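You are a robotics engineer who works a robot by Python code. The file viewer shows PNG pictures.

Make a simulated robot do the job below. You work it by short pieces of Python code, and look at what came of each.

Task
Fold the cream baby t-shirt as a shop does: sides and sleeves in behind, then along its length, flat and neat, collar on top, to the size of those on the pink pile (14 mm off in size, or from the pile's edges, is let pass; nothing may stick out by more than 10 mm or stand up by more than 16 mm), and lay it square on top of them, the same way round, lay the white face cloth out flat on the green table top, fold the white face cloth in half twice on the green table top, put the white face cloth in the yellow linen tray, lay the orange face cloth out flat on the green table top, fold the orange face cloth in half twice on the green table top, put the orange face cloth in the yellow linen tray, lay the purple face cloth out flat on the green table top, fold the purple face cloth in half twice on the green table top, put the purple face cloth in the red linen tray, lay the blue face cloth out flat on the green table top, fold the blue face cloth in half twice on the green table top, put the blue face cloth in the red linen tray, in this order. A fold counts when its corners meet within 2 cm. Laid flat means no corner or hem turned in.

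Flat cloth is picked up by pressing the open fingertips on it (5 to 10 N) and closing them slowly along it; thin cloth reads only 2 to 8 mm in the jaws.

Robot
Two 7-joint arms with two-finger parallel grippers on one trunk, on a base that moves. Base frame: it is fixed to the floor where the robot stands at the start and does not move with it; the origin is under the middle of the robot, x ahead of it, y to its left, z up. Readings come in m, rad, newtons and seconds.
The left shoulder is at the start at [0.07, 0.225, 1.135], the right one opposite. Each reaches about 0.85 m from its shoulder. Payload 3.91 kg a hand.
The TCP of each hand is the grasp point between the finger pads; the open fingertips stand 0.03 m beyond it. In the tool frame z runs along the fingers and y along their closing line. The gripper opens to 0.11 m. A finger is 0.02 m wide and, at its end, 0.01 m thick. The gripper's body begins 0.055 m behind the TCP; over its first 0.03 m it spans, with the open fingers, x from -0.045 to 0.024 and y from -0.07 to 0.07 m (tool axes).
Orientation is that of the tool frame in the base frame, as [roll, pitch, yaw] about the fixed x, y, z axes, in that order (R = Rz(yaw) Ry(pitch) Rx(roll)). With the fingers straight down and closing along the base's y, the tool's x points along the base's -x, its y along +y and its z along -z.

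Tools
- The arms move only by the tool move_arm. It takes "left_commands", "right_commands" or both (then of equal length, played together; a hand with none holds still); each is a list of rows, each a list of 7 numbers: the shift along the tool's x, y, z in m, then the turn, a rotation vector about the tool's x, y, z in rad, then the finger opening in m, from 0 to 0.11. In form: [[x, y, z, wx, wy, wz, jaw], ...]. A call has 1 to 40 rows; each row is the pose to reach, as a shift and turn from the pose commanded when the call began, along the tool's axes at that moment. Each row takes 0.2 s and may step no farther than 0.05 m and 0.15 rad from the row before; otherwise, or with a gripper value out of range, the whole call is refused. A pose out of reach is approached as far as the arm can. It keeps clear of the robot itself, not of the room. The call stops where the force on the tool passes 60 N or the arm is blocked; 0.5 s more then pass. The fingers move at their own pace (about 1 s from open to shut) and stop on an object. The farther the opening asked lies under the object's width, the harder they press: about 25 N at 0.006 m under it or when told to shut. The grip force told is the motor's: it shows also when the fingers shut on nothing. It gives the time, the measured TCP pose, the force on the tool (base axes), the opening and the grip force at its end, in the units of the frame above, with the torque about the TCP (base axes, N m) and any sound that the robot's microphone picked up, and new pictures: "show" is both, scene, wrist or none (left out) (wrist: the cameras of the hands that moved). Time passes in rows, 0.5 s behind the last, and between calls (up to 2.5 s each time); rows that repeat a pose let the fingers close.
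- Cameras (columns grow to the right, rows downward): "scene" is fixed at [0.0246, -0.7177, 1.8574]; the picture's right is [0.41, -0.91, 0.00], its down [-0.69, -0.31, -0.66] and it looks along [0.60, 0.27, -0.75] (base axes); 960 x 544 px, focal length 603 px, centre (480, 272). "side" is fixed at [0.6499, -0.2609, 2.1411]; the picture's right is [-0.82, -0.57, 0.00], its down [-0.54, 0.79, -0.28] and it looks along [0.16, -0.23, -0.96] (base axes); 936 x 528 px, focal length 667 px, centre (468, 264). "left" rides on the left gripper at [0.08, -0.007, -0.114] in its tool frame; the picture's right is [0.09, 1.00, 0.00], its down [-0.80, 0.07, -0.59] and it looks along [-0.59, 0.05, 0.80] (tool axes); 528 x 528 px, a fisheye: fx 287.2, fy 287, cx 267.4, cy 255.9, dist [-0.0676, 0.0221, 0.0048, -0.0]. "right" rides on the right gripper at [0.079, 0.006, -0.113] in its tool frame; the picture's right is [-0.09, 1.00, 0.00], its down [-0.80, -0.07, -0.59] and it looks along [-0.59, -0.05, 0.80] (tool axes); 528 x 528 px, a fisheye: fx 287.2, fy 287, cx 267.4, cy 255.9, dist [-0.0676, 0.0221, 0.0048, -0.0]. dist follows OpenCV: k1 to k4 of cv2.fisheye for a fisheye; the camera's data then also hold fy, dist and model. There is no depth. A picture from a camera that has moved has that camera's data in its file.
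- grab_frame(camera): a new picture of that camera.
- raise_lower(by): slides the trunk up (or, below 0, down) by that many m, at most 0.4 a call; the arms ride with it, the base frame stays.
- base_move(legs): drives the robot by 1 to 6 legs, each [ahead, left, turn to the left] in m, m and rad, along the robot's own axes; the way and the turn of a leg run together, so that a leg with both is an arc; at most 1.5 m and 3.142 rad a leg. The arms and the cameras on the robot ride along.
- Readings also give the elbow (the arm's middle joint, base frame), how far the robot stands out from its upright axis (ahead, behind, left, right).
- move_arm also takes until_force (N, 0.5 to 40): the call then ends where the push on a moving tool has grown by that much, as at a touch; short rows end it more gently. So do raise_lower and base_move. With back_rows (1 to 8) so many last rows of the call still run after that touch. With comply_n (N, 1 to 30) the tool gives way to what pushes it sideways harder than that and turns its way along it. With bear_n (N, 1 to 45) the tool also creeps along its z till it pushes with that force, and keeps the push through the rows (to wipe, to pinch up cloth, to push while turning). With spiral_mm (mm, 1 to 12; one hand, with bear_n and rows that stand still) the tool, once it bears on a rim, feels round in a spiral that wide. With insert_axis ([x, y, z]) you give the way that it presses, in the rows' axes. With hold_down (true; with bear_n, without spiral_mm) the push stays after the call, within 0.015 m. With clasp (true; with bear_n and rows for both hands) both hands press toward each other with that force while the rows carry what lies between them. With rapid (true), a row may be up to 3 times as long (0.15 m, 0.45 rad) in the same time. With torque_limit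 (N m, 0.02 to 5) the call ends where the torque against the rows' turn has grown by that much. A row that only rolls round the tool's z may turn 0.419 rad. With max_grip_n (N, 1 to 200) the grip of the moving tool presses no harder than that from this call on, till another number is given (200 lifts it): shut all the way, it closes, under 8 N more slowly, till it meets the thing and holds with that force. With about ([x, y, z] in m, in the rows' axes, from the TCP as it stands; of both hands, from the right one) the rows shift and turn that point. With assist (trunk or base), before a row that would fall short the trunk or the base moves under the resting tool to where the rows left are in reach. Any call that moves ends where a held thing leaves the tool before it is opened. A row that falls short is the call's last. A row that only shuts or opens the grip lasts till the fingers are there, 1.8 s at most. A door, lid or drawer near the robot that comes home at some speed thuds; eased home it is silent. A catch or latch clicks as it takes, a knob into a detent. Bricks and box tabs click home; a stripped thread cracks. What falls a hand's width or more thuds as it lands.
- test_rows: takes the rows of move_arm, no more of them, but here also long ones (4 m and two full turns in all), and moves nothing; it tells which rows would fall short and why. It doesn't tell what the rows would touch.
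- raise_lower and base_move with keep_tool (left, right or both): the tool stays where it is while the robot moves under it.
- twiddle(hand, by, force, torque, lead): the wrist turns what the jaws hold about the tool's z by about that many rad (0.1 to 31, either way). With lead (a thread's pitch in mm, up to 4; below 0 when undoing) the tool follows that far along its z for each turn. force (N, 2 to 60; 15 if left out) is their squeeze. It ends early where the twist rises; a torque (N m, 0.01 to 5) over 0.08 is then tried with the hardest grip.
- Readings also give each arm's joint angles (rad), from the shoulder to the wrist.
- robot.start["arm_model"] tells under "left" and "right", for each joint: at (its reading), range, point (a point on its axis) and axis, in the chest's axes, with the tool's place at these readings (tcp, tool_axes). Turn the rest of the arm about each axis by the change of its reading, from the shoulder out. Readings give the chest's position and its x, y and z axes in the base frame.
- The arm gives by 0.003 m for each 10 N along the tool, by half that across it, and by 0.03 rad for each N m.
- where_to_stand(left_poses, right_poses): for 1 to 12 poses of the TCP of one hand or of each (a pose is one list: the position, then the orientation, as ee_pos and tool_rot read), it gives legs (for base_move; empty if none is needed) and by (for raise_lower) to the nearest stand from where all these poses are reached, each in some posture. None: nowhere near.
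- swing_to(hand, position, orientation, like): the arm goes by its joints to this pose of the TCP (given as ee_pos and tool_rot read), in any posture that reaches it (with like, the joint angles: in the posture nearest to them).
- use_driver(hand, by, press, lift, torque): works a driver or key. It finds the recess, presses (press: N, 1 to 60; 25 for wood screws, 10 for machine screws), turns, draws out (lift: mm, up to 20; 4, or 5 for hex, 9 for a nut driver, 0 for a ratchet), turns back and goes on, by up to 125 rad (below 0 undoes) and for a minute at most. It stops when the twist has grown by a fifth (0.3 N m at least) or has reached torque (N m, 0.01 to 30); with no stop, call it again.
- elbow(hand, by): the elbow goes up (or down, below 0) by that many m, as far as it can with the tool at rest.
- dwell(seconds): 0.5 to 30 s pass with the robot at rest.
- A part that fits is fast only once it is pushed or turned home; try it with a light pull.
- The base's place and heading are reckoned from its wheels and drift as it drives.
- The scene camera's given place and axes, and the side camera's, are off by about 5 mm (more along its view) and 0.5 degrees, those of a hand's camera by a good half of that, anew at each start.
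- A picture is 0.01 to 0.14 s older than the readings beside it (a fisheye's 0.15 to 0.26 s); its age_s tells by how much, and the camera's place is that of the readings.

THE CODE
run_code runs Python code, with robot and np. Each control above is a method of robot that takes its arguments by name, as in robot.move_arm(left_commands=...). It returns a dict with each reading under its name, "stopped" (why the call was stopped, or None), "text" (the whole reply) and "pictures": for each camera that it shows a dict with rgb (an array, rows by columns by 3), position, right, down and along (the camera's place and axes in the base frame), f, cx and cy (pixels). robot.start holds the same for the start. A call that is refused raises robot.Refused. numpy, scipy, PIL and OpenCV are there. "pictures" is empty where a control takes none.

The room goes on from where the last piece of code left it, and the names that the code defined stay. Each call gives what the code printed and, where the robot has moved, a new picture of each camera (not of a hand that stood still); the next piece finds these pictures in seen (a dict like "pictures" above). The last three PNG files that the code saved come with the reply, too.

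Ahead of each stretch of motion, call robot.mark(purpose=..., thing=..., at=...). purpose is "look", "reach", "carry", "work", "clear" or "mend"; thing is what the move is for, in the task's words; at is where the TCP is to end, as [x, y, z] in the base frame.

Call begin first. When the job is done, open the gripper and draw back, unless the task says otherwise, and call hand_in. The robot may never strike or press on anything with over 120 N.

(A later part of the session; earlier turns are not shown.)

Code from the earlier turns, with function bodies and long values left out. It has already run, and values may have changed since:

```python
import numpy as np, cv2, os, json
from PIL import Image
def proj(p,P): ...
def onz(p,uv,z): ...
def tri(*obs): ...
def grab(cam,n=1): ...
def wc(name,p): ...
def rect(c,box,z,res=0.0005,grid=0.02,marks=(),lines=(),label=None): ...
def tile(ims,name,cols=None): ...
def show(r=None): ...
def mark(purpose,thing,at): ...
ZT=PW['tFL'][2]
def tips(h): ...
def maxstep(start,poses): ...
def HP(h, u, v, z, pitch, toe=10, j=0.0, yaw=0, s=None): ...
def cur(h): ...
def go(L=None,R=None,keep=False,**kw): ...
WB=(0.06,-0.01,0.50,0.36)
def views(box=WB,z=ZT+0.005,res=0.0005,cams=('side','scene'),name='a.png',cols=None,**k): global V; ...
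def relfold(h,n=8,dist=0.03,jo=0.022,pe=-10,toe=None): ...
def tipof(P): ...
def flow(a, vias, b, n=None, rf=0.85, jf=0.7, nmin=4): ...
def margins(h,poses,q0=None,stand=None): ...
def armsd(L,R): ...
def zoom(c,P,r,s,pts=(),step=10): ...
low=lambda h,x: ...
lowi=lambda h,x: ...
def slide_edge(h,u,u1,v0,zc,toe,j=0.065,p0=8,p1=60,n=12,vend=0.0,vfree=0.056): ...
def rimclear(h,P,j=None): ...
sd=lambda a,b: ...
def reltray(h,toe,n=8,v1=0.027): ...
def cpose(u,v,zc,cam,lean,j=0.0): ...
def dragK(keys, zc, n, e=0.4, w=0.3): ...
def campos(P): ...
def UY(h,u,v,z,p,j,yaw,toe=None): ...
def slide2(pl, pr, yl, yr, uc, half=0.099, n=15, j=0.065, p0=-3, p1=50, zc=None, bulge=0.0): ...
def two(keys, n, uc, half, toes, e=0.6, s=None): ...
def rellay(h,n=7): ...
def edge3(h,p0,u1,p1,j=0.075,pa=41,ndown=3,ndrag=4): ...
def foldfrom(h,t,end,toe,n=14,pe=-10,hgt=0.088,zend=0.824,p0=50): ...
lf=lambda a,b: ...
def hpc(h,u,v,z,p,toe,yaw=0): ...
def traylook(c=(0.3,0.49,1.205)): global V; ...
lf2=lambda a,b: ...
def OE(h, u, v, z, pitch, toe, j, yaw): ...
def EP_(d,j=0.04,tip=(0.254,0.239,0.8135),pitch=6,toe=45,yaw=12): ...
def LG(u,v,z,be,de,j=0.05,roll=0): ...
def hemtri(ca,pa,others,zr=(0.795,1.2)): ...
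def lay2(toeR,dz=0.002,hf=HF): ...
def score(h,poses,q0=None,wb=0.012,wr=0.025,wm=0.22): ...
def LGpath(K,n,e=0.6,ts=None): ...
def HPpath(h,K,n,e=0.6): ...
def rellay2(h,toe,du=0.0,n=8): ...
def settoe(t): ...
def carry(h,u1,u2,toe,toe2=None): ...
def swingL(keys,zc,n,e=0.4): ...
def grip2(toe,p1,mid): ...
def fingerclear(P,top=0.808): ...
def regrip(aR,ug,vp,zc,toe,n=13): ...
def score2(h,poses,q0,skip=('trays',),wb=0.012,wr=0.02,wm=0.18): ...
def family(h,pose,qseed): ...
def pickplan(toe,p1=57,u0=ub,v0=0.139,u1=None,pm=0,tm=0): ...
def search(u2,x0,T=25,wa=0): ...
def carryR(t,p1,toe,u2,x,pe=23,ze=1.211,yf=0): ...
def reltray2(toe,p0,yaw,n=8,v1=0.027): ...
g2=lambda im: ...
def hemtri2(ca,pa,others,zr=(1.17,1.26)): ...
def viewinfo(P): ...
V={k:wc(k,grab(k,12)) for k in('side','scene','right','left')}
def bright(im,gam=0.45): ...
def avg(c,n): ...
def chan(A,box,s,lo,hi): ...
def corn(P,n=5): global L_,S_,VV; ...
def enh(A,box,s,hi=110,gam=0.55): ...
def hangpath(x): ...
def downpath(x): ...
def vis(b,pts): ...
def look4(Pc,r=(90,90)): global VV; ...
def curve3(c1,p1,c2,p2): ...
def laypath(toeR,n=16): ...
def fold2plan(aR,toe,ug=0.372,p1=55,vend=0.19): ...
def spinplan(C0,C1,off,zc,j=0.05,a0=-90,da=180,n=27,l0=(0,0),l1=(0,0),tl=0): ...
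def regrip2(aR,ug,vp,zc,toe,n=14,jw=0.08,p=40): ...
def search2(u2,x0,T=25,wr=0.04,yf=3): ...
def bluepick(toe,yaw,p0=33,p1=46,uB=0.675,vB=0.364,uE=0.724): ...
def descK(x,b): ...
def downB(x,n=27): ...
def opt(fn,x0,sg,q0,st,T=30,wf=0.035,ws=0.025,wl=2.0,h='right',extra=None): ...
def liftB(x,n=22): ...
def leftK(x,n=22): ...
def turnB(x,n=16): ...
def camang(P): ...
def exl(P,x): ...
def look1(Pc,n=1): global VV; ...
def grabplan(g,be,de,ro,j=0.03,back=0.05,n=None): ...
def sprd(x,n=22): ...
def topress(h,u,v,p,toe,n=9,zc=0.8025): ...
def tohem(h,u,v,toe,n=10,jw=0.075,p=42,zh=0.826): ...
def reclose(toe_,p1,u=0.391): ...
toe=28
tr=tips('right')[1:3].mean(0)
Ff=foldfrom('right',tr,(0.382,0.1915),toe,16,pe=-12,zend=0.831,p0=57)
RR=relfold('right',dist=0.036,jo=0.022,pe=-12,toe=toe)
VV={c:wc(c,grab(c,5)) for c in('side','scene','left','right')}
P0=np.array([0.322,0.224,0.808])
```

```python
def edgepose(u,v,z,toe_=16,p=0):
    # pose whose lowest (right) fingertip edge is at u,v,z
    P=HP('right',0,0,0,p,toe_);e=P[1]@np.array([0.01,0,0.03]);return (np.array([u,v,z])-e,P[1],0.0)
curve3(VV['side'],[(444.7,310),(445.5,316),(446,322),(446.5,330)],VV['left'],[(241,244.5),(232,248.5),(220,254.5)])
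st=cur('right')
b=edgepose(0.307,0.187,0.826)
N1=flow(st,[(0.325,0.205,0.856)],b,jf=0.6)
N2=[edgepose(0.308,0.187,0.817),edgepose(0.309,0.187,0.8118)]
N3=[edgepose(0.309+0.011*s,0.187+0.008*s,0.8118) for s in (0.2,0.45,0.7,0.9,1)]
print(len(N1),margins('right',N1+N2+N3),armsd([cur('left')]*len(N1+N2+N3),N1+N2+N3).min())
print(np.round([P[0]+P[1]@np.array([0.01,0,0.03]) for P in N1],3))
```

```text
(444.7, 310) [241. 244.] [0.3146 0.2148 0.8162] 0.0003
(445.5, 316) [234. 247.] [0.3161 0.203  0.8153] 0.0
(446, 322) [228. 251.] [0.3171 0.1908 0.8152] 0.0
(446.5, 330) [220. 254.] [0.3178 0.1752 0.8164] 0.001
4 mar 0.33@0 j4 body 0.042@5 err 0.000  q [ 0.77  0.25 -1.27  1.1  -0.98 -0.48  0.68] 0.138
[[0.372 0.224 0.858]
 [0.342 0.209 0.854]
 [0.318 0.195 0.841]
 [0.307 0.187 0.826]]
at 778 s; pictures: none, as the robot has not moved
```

```python
import inspect,time
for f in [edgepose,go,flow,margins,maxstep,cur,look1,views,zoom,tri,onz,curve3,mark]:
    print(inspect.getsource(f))
print(cur('right'))
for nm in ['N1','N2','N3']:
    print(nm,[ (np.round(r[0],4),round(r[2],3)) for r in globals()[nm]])
```

```text
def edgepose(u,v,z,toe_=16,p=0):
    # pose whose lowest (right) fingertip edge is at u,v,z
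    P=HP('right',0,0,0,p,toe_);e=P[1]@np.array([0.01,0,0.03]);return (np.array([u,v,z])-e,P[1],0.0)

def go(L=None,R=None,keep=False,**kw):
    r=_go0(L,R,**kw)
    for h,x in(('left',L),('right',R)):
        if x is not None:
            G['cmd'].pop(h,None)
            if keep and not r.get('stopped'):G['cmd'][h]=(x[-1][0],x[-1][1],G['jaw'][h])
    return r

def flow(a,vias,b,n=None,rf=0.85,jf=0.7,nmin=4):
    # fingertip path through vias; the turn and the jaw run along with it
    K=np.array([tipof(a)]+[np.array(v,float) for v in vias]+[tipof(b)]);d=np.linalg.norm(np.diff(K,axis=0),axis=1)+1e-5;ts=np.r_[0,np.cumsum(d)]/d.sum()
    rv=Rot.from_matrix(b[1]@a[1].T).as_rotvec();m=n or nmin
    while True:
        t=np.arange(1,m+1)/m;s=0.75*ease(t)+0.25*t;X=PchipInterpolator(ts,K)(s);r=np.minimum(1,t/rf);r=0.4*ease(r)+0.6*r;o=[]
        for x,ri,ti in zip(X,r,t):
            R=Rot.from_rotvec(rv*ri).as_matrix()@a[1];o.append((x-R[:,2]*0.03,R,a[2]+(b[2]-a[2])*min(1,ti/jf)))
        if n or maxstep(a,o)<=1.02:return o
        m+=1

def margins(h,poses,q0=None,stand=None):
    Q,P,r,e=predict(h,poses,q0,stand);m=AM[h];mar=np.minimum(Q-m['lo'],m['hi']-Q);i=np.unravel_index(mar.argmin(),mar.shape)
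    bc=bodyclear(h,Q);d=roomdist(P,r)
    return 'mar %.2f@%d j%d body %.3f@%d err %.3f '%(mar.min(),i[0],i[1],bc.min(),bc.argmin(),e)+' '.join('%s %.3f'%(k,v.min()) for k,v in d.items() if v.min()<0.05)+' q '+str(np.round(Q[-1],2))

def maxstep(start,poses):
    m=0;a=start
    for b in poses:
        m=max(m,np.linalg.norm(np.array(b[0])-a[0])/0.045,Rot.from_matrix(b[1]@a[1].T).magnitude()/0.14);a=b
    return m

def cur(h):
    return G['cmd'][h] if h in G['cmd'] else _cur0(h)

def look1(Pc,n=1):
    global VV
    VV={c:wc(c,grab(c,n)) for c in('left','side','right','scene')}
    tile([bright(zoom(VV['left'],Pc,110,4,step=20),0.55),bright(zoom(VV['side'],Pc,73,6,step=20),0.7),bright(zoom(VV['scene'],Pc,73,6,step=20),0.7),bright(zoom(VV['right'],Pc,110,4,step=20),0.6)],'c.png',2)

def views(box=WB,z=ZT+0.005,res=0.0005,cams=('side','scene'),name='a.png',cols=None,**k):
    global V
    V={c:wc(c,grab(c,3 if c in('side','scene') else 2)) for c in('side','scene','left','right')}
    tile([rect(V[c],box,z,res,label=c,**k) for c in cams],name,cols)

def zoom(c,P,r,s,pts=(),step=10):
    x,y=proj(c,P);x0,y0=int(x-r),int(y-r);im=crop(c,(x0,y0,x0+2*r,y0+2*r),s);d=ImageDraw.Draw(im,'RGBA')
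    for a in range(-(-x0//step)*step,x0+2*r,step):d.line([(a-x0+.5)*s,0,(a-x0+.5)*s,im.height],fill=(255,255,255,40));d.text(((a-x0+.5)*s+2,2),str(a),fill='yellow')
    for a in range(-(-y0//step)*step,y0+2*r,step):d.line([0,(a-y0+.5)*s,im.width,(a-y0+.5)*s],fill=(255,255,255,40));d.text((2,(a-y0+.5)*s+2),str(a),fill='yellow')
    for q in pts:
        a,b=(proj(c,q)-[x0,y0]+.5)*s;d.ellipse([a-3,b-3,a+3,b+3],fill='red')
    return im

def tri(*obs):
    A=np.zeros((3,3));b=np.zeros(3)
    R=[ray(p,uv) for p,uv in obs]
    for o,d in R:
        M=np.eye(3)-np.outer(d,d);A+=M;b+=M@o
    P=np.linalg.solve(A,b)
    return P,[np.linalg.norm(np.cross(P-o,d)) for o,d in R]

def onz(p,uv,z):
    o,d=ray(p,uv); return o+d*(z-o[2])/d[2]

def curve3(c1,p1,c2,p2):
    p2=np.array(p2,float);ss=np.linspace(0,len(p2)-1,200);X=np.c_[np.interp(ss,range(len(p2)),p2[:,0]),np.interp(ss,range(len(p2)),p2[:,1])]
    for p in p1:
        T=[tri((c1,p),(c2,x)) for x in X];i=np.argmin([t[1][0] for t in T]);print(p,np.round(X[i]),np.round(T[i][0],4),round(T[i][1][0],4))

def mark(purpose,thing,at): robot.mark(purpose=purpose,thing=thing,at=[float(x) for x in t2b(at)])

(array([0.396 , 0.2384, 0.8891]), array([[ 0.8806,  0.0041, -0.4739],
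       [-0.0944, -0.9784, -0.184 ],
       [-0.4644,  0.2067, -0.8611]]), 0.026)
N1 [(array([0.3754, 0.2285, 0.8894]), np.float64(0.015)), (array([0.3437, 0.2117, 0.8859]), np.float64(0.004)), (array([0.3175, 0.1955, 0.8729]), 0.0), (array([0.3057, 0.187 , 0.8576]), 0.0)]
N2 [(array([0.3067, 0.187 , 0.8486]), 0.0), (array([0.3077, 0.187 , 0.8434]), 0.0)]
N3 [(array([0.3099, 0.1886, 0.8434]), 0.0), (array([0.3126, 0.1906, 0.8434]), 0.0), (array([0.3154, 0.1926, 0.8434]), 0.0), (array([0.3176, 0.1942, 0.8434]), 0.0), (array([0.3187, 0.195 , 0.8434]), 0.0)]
at 778 s; pictures: none, as the robot has not moved
```

```python
look1(np.array([0.32,0.215,0.812]),2)
views((0.27,0.49,0.05,0.28),0.812,0.0003,cams=('side','scene','right','left'),cols=2)
```

```text
Traceback (most recent call last):
  File "code491", line 2, in <module>
    views((0.27,0.49,0.05,0.28),0.812,0.0003,cams=('side','scene','right','left'),cols=2)
    ~~~~~^^^^^^^^^^^^^^^^^^^^^^^^^^^^^^^^^^^^^^^^^^^^^^^^^^^^^^^^^^^^^^^^^^^^^^^^^^^^^^^^
  File "code126", line 22, in views
    tile([rect(V[c],box,z,res,label=c,**k) for c in cams],name,cols)
          ~~~~^^^^^^^^^^^^^^^^^^^^^^^^^^^^
  File "code15", line 14, in rect
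    im=Image.fromarray(cv2.remap(c['rgb'],uv[...,0],uv[...,1],cv2.INTER_CUBIC));d=ImageDraw.Draw(im,'RGBA')
                       ~~~~~~~~~^^^^^^^^^^^^^^^^^^^^^^^^^^^^^^^^^^^^^^^^^^^^^^
cv2.error: OpenCV(4.12.0) /io/opencv/modules/imgproc/src/imgwarp.cpp:1703: error: (-215:Assertion failed) !_map1.empty() in function 'remap'
at 778 s; pictures: c.png
```

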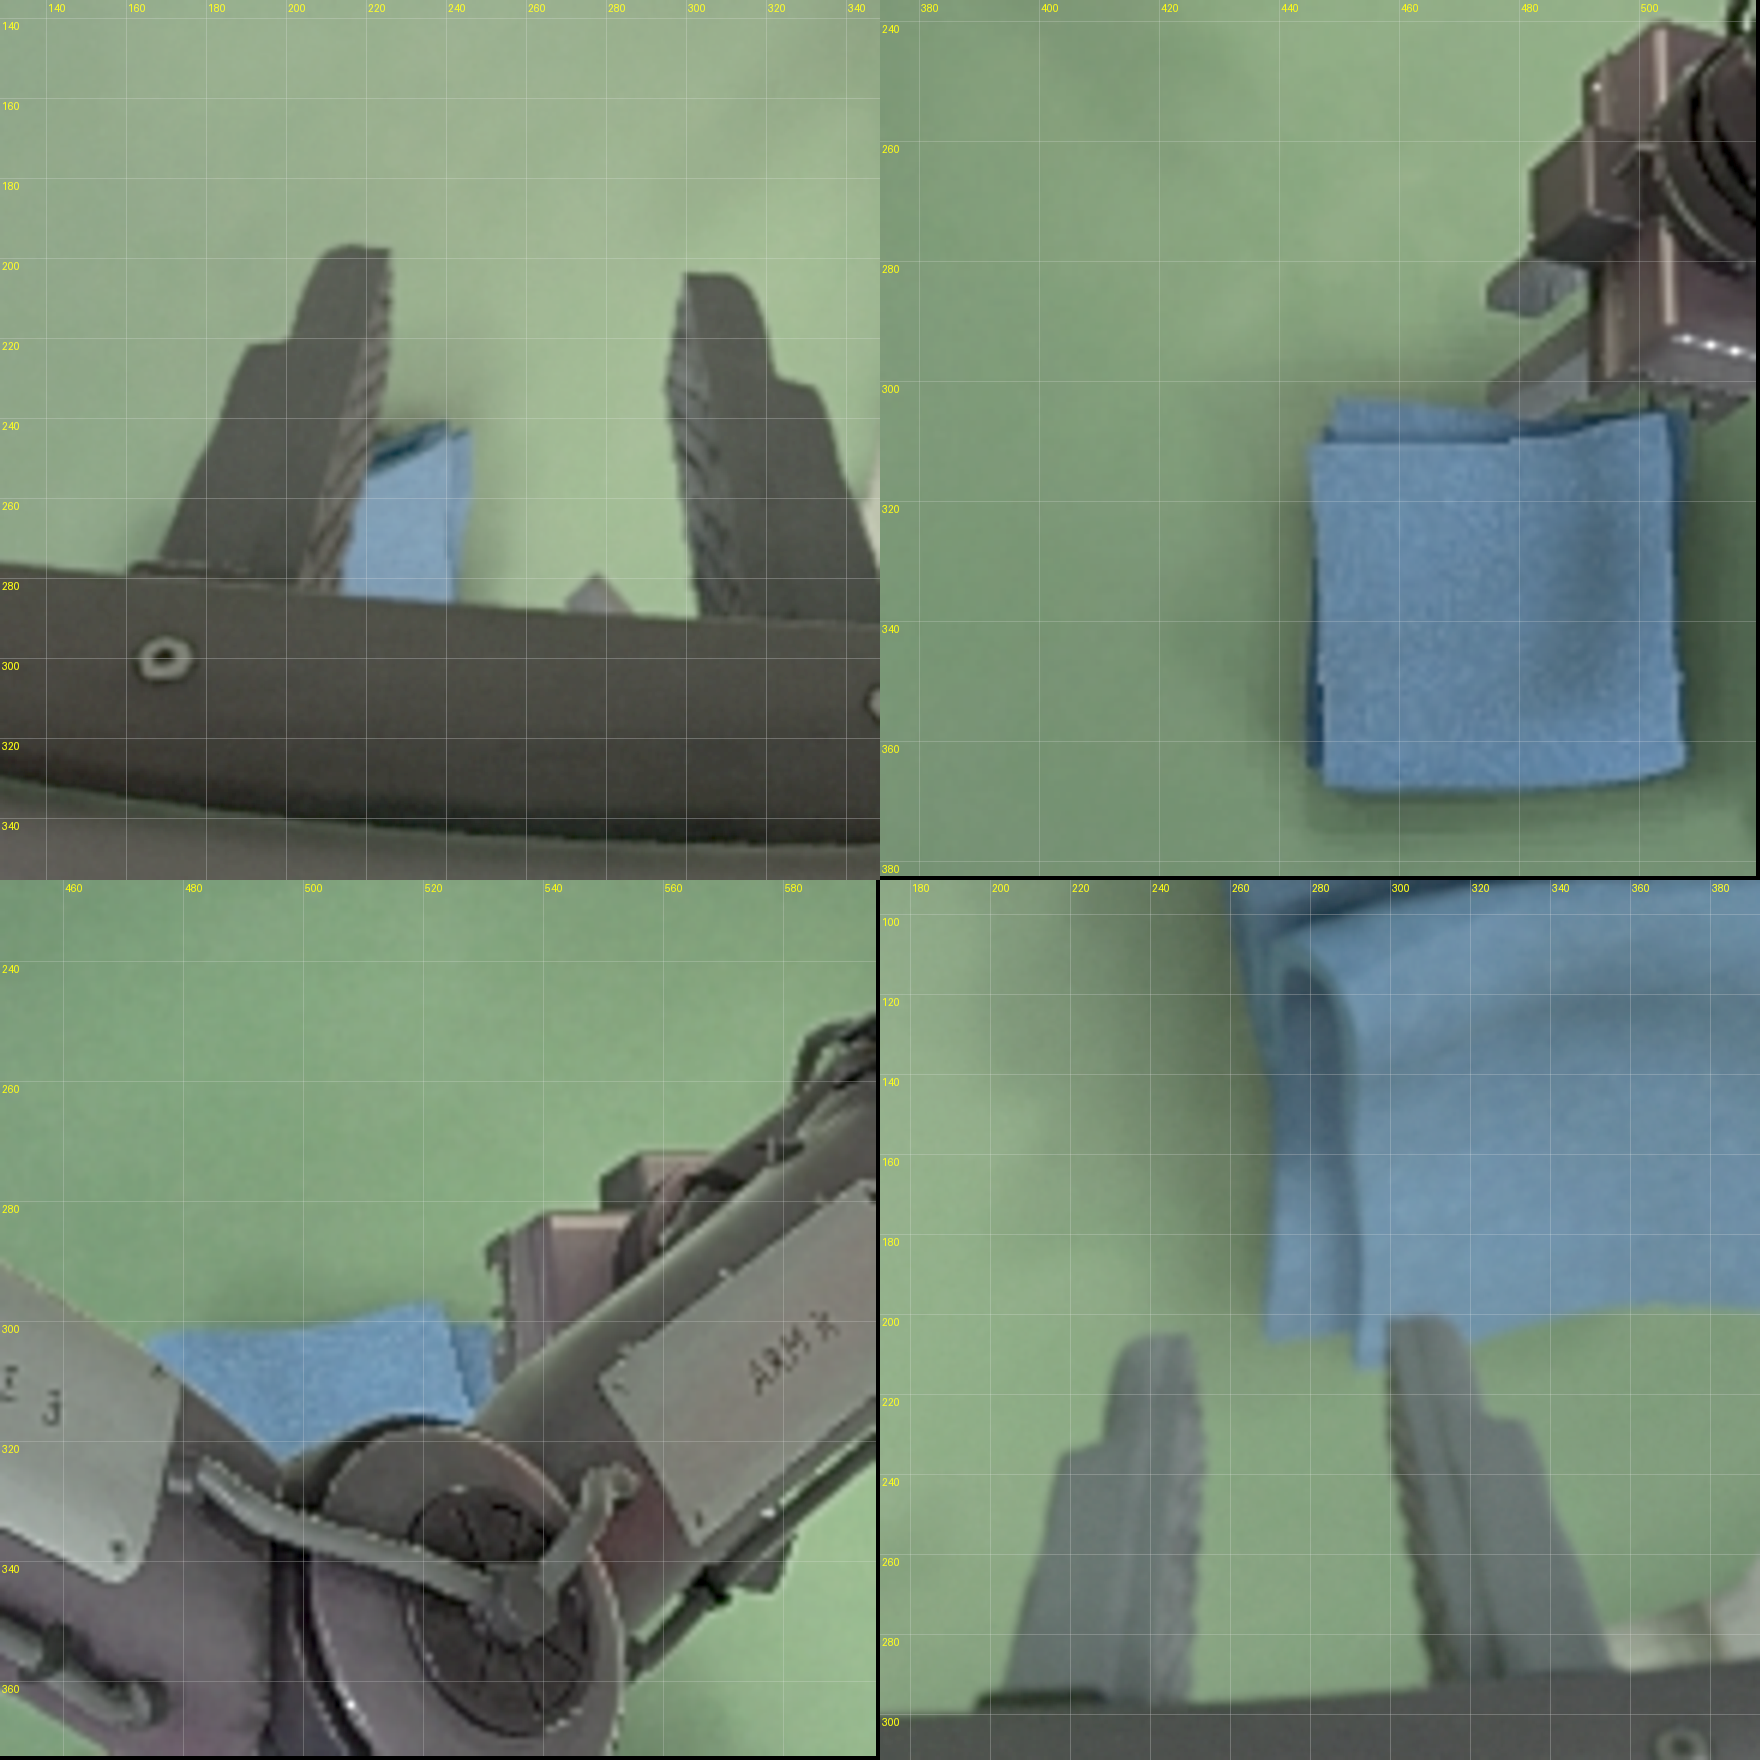

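```python
print(WB)
tile([rect(V[c],(0.27,0.05,0.49,0.28),0.812,0.0003,label=c) for c in ('side','scene','right','left')],'a.png',2)
Image.fromarray(V['right']['rgb']).resize((1584,1584),Image.BICUBIC).save('b.png')
```

```text
(0.06, -0.01, 0.5, 0.36)
at 778 s; pictures: a.png, b.png
```

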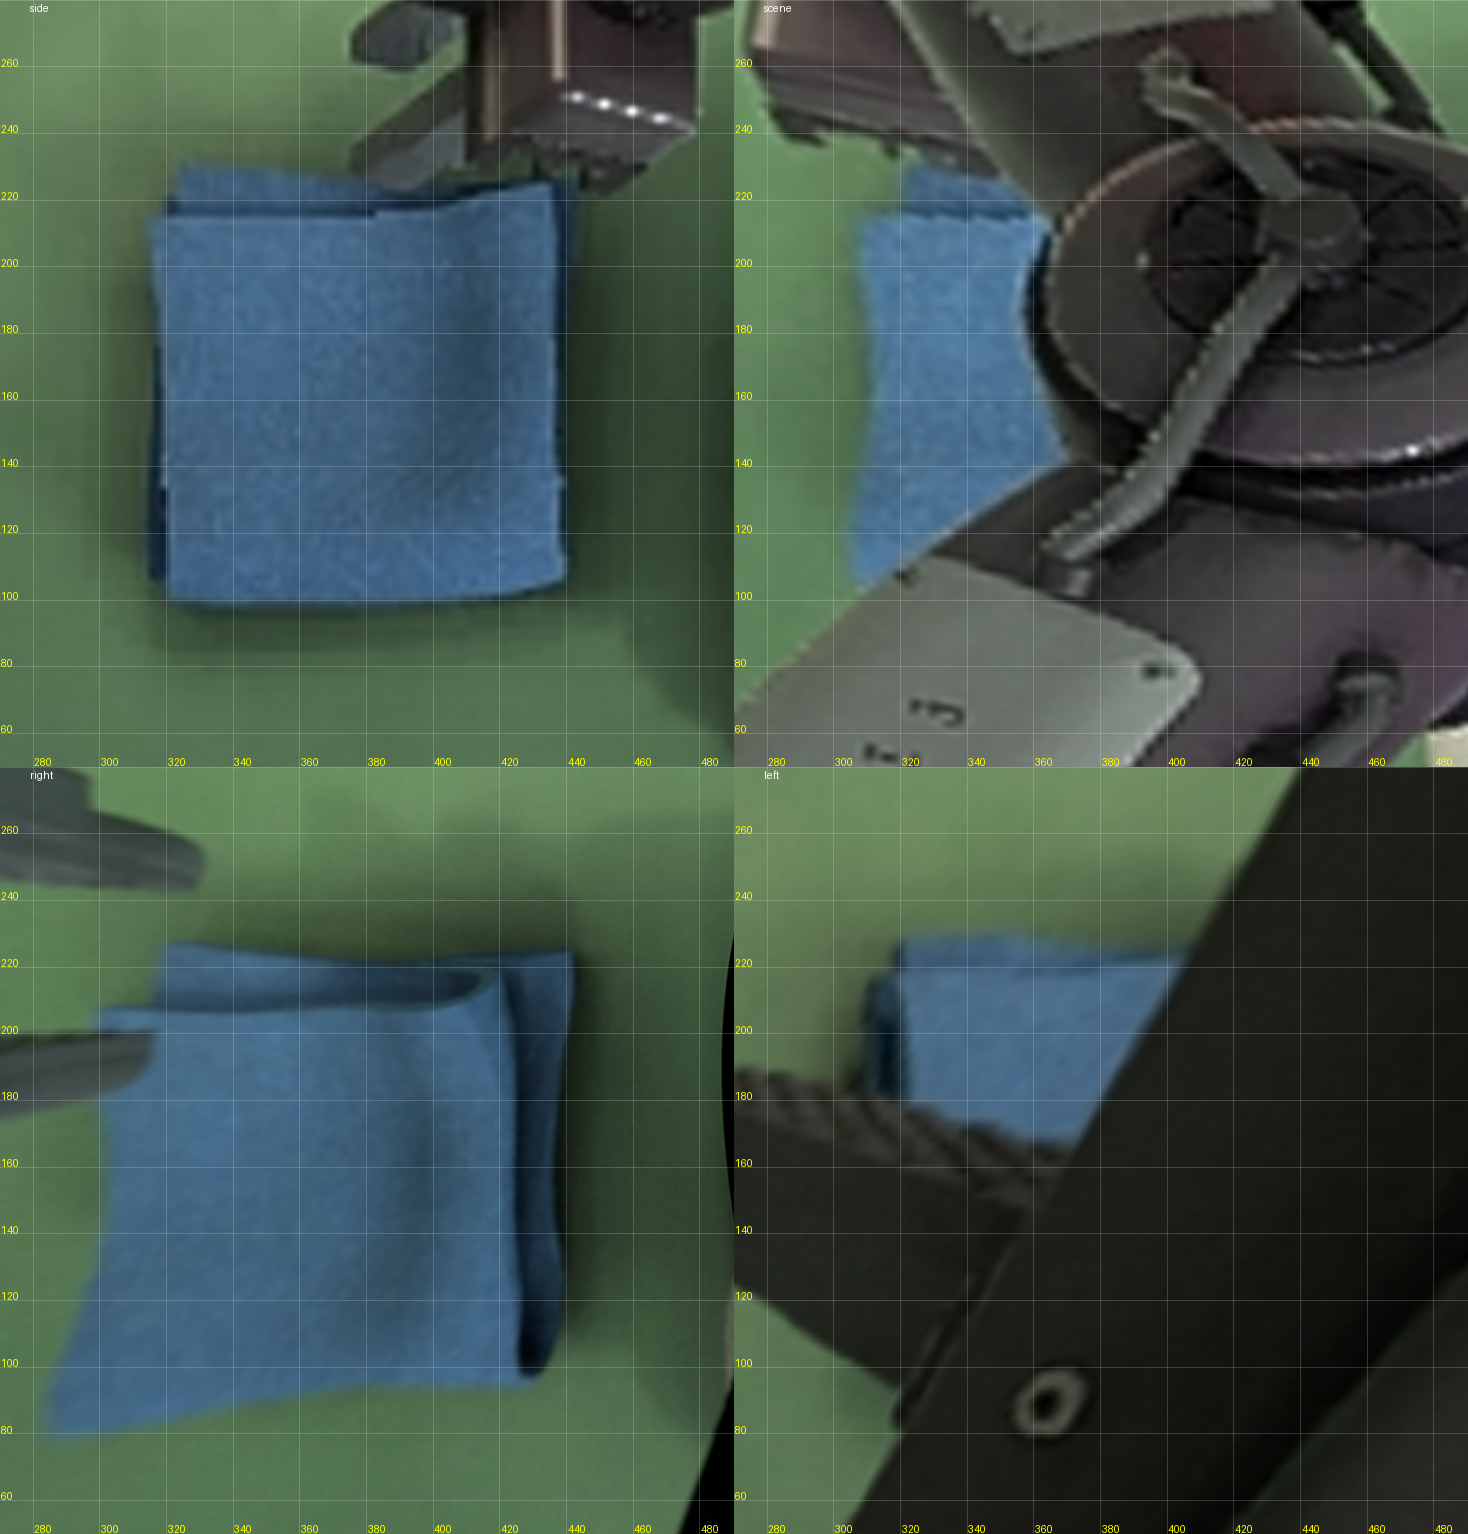

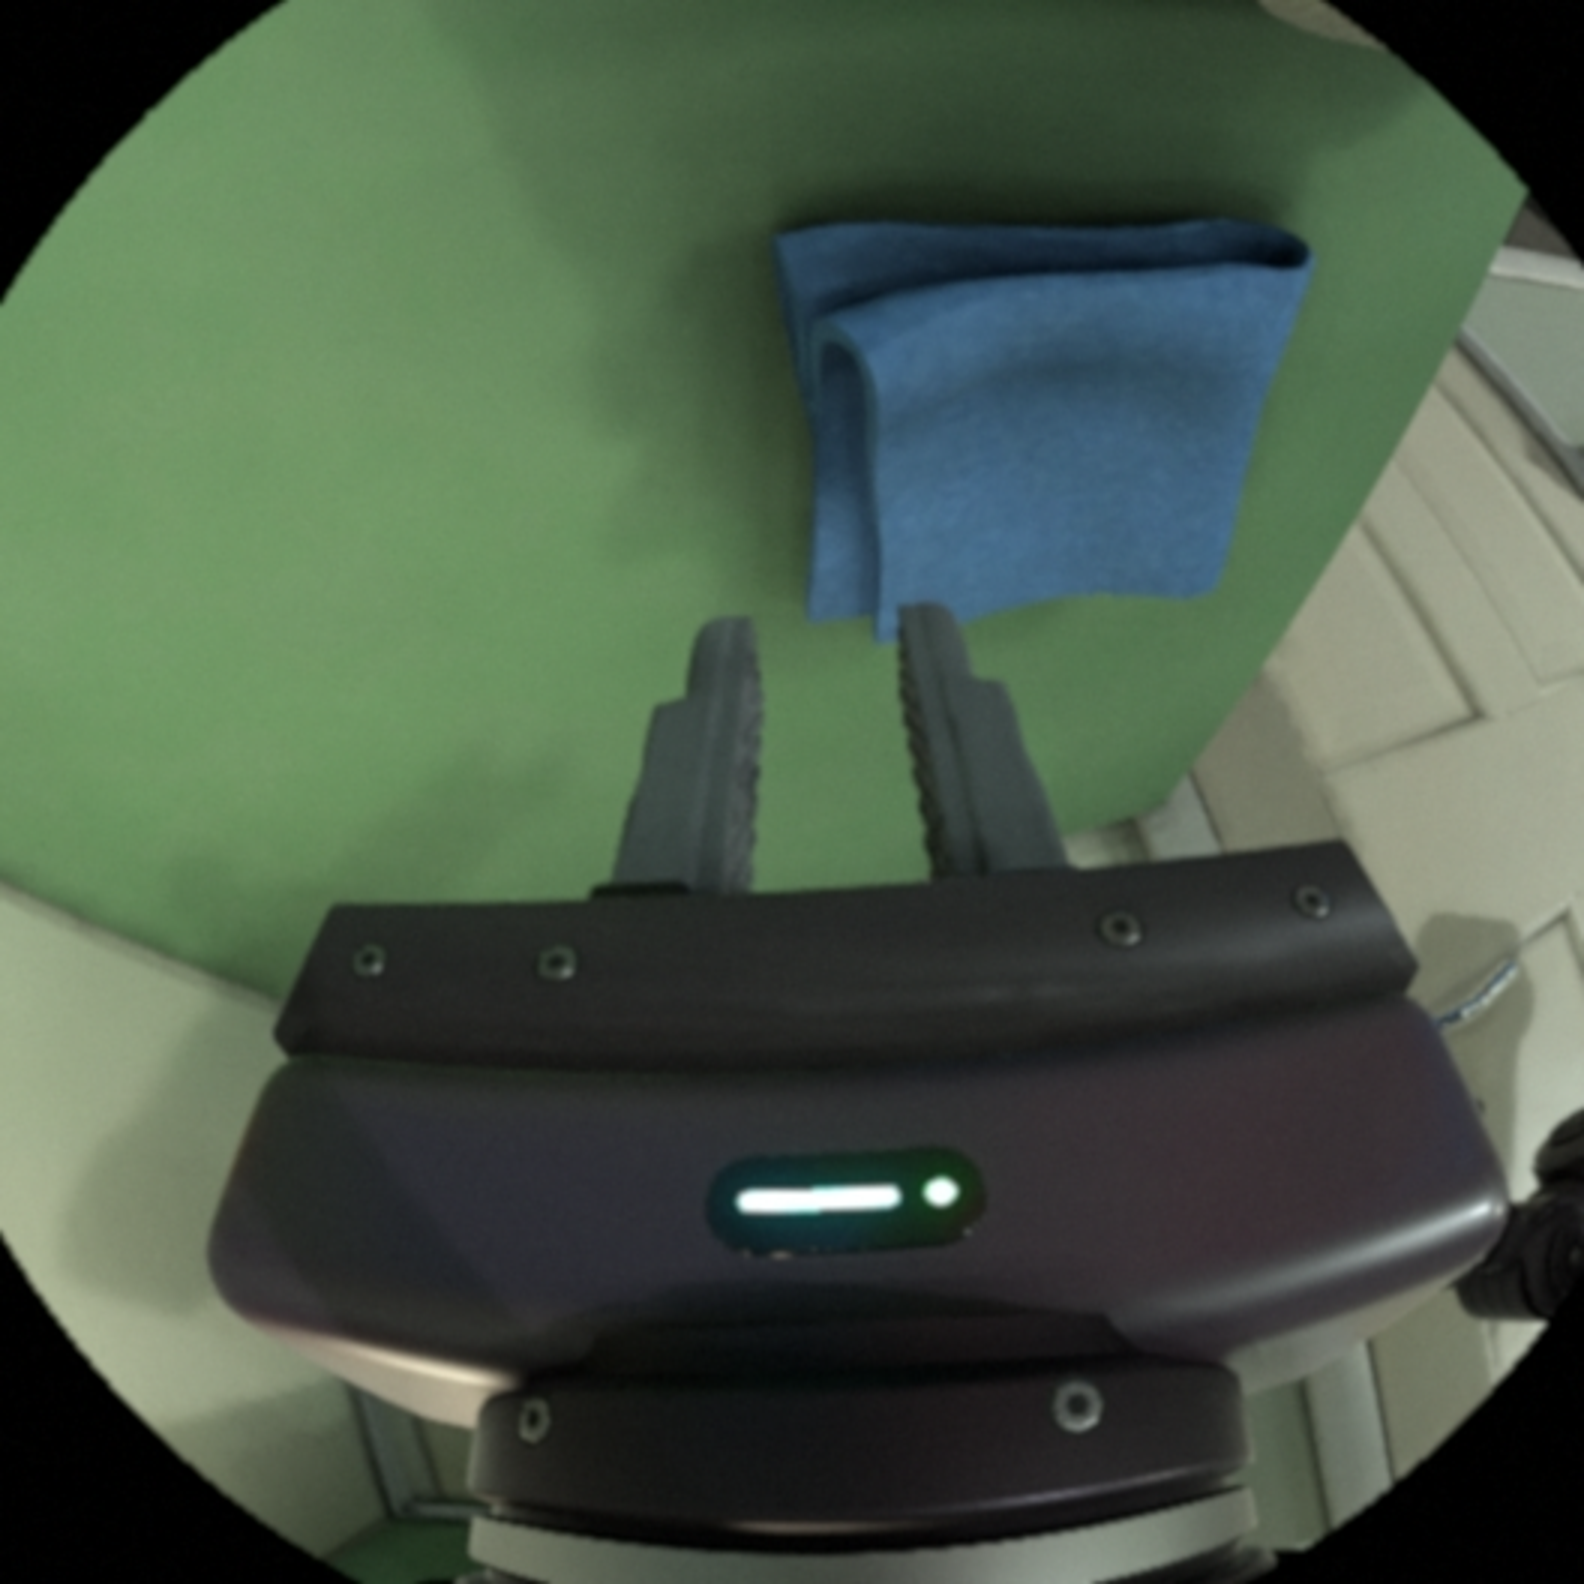

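```python
a=cur('right')
E0=edgepose(0.307,0.187,0.826);E1=edgepose(0.308,0.187,0.817);E2=edgepose(0.309,0.187,0.8115)
N1=flow(a,[(0.335,0.207,0.858)],E0,n=7,jf=0.25)
N2=[E1,E2]
N3=[edgepose(0.309+0.011*s,0.187+0.008*s,0.8115) for s in (.2,.45,.7,.9,1)]
al=N1+N2+N3
print(maxstep(a,al),margins('right',al))
print([ (np.round(tipof(r),3),round(r[2],3)) for r in al])
```

```text
0.4572313339452995 mar 0.31@0 j4 body 0.042@8 err 0.000  q [ 0.77  0.25 -1.27  1.1  -0.97 -0.48  0.68]
[(array([0.374, 0.229, 0.863]), np.float64(0.011)), (array([0.361, 0.221, 0.862]), 0.0), (array([0.344, 0.212, 0.86 ]), 0.0), (array([0.328, 0.203, 0.856]), 0.0), (array([0.313, 0.195, 0.846]), 0.0), (array([0.303, 0.19 , 0.835]), 0.0), (array([0.297, 0.187, 0.829]), 0.0), (array([0.298, 0.187, 0.82 ]), 0.0), (array([0.299, 0.187, 0.814]), 0.0), (array([0.302, 0.189, 0.814]), 0.0), (array([0.304, 0.191, 0.814]), 0.0), (array([0.307, 0.193, 0.814]), 0.0), (array([0.309, 0.194, 0.814]), 0.0), (array([0.31 , 0.195, 0.814]), 0.0)]
at 778 s; pictures: none, as the robot has not moved
```

```python
d=armsd([cur('left')]*len(al),al);print(d)
if d.min()>0.01:
    mark('mend','blue face cloth',N2[-1][0])
    r=go(None,N1+N2,keep=True)
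    show(r) if False else None
    print(tips('right'),r['stopped'])
    look1(np.array([0.32,0.205,0.812]),2)
```

```text
[0.244 0.223 0.198 0.174 0.155 0.142 0.138 0.142 0.145 0.148 0.151 0.154 0.156 0.158]
  > right joints allow a turn about the tool's z of: [3.491, -4.712]
  > stops so far: 1
L tcp [0.1511 0.0678 1.0128] cam 180 lean [  0.6 -42. ] jaw 0.0397 gf 0.1 F [-1.9  0.2 -3.4] q [-0.66 -0.08  0.13  2.36 -0.43 -0.94 -1.48] elb [ 0.25 -0.4   1.13]
R tcp [0.307  0.1869 0.8432] cam 360 lean [15.7  0.1] jaw 0.0000 gf 17.1 F [-0.7  0.5  1.6] q [ 0.76  0.22 -1.26  1.11 -0.98 -0.52  0.71] elb [0.64 0.07 1.17]
[[0.2994 0.1955 0.8143]
 [0.2994 0.187  0.8143]
 [0.2994 0.187  0.8143]
 [0.2994 0.1785 0.8143]] None
at 781 s; pictures: scene, right, side, c.png
```

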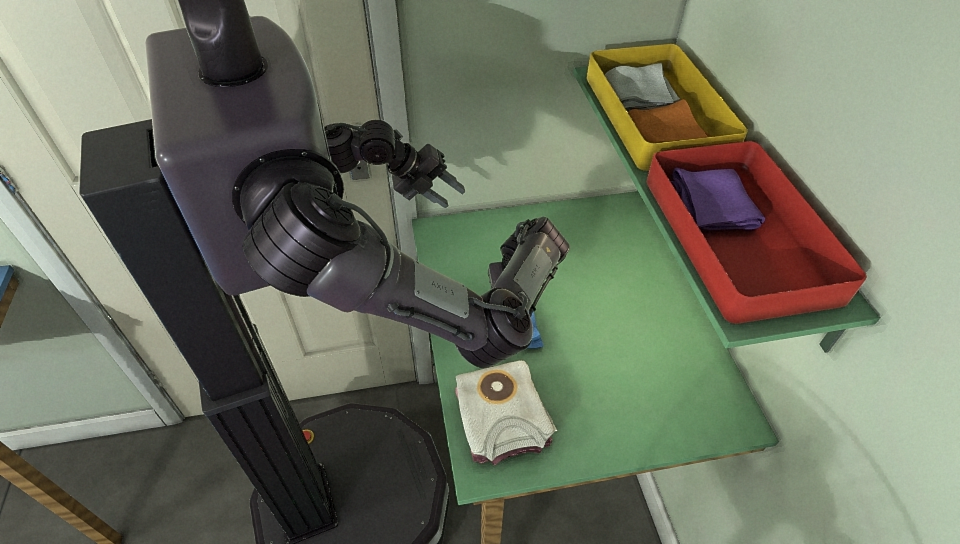

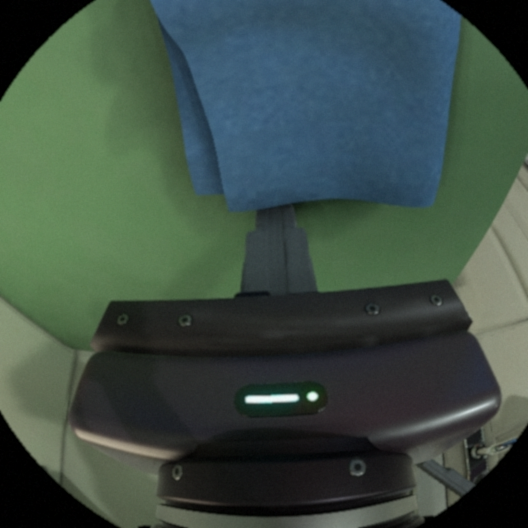

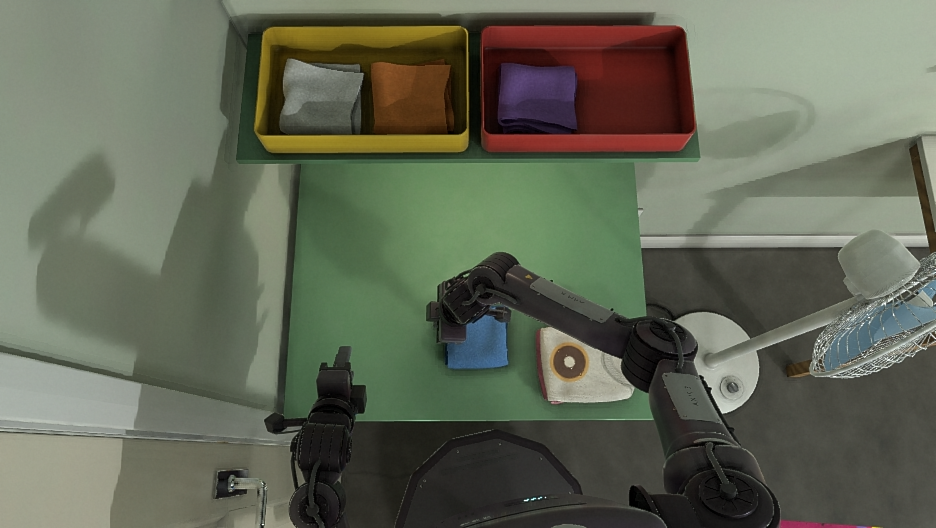

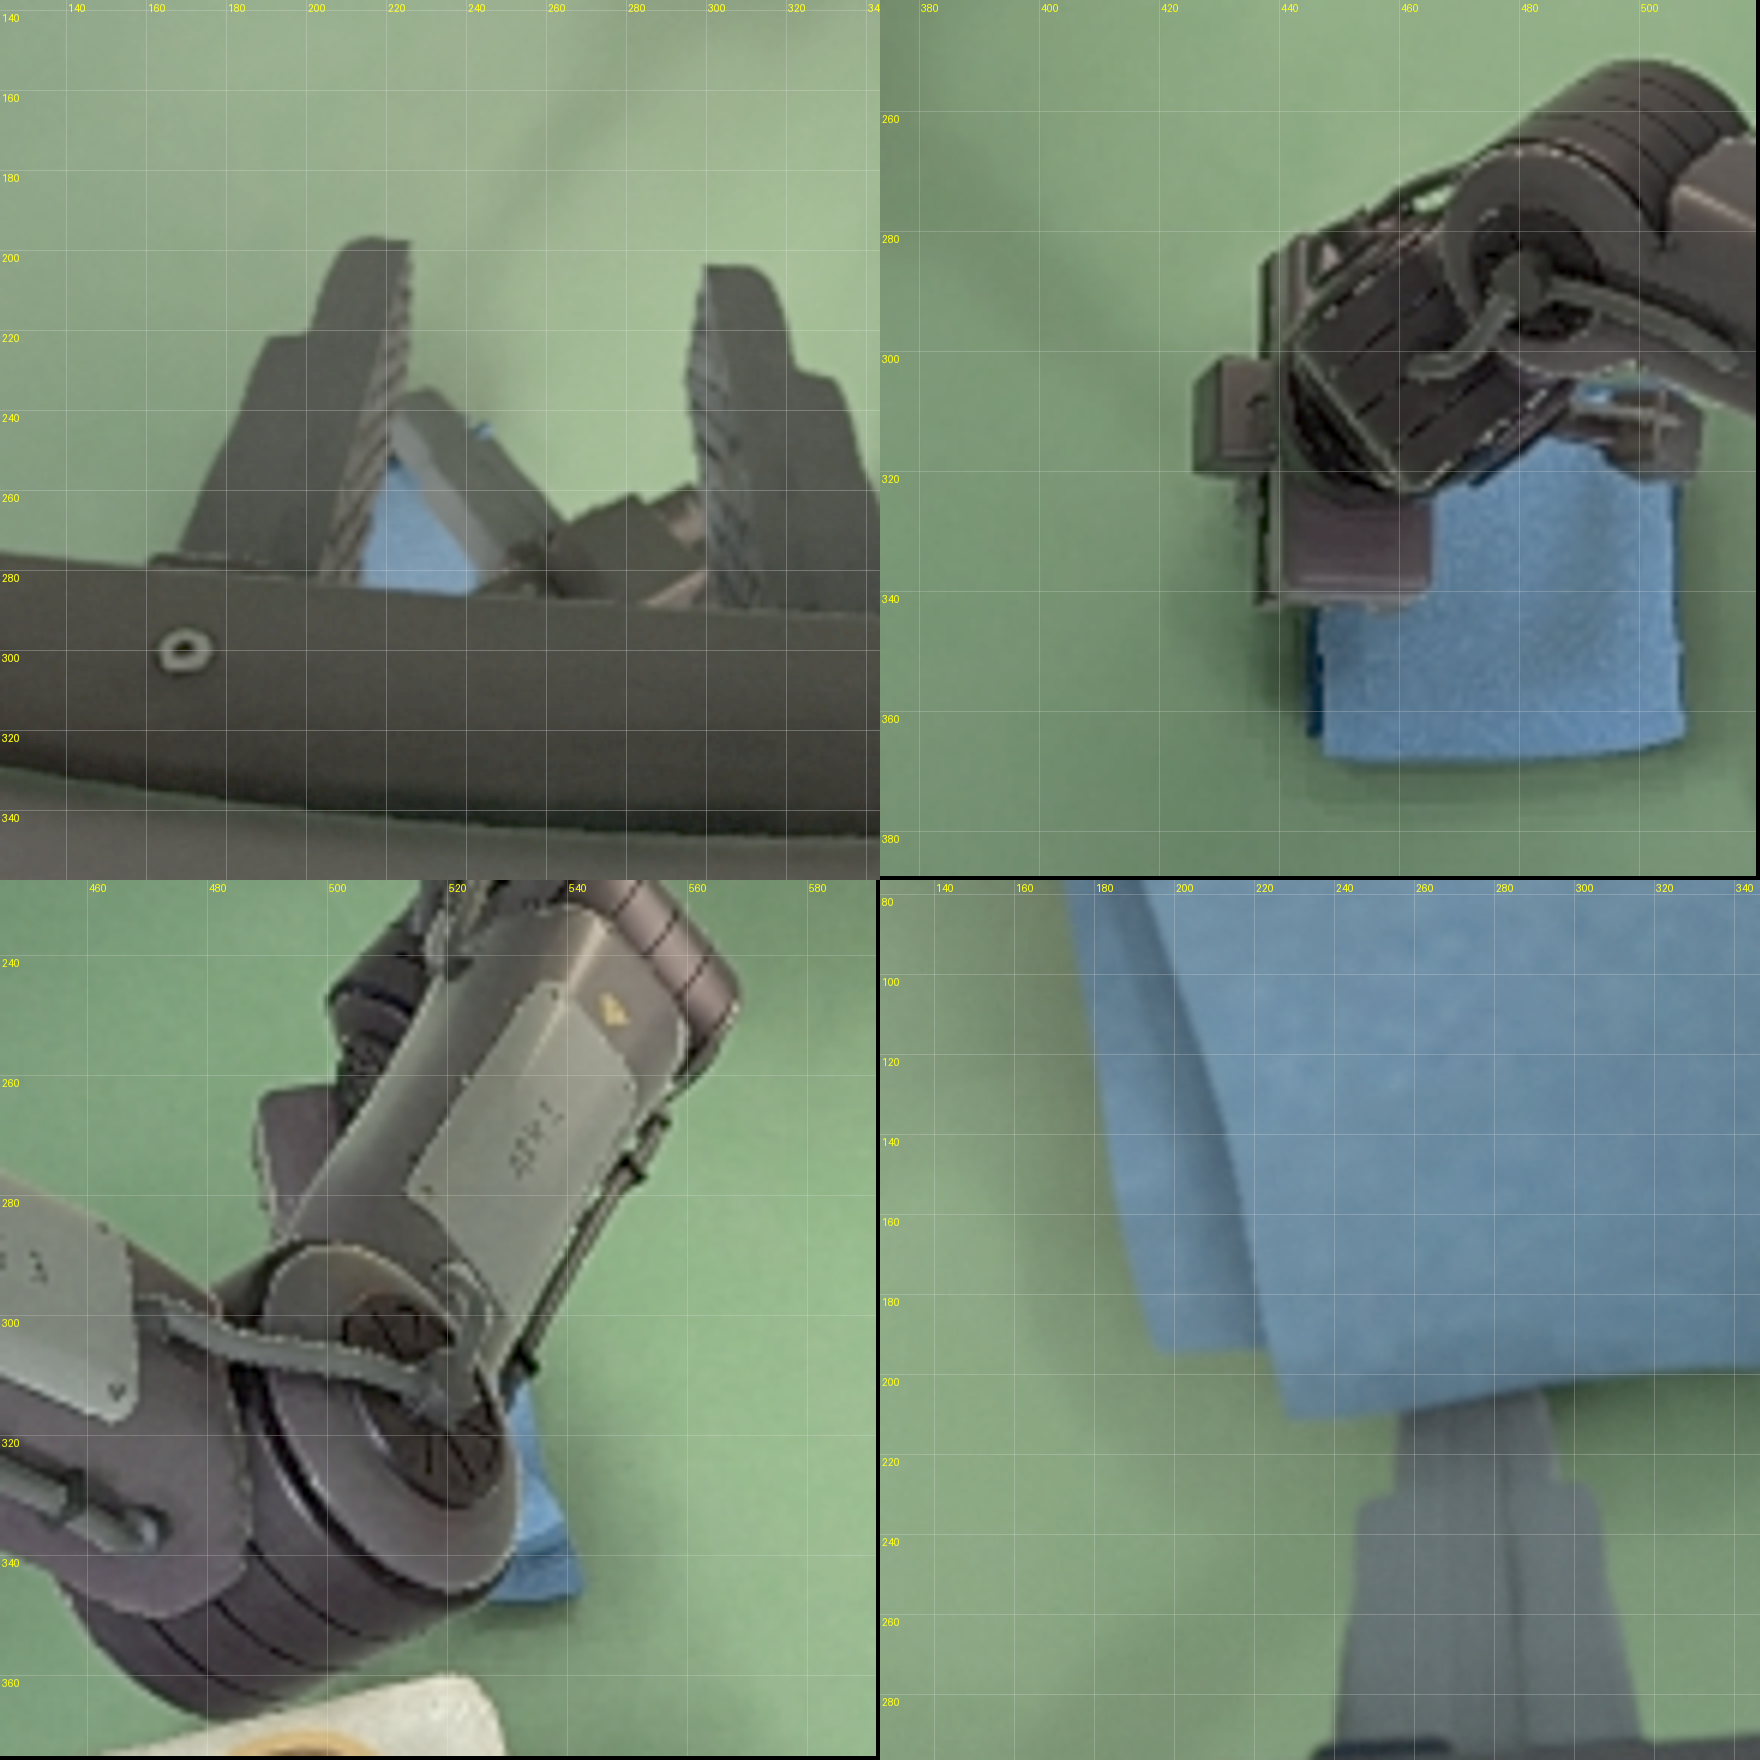

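```python
RB0=V['right'];RB1=VV['right']
P4,e=tri((RB0,(291.8,213.4)),(RB1,(228.5,211)));print(P4,e)
P3,e=tri((RB0,(269,206.5)),(RB1,(195,194.3)));print(P3,e,np.linalg.norm(P4-P3))
for z in(0.812,0.816,0.82):print(z,onz(RB1,(275,206),z),onz(RB1,(228.5,211),z))
p,R,_=cur('right');print(proj(RB1,p+R@np.array([0.01,0,0.03])))
```

```text
[0.3124 0.2102 0.8202] [np.float64(0.0007620273086102536), np.float64(0.0007620273086101836)]
[0.3205 0.2277 0.813 ] [np.float64(0.0005475237821431849), np.float64(0.0005475237821432861)] 0.02063338083377062
0.812 [0.3048 0.1864 0.812 ] [0.3042 0.2127 0.812 ]
0.816 [0.3084 0.1863 0.816 ] [0.3078 0.2117 0.816 ]
0.82 [0.312  0.1863 0.82  ] [0.3115 0.2108 0.82  ]
[273.3455 199.8151]
at 781 s; pictures: none, as the robot has not moved
```

```python
mark('mend','blue face cloth',N3[-1][0])
r=go(None,N3,keep=True)
print(r['stopped'])
look1(np.array([0.325,0.21,0.812]),2);RB2=VV['right']
```

```text
> right joints allow a turn about the tool's z of: [3.491, -4.538]
  > stops so far: 1
L tcp [0.1511 0.0678 1.0129] cam 180 lean [  0.6 -42. ] jaw 0.0397 gf 0.1 F [-2.1  0.3 -3.5] q [-0.66 -0.08  0.13  2.36 -0.43 -0.94 -1.48] elb [ 0.25 -0.4   1.13]
R tcp [0.3184 0.1949 0.8433] cam 360 lean [15.7  0.1] jaw 0.0000 gf 17.0 F [-2.  -0.9  0.7] q [ 0.77  0.25 -1.26  1.12 -0.98 -0.5   0.7 ] elb [0.64 0.07 1.17]
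None
at 782 s; pictures: scene, right, side, c.png
```

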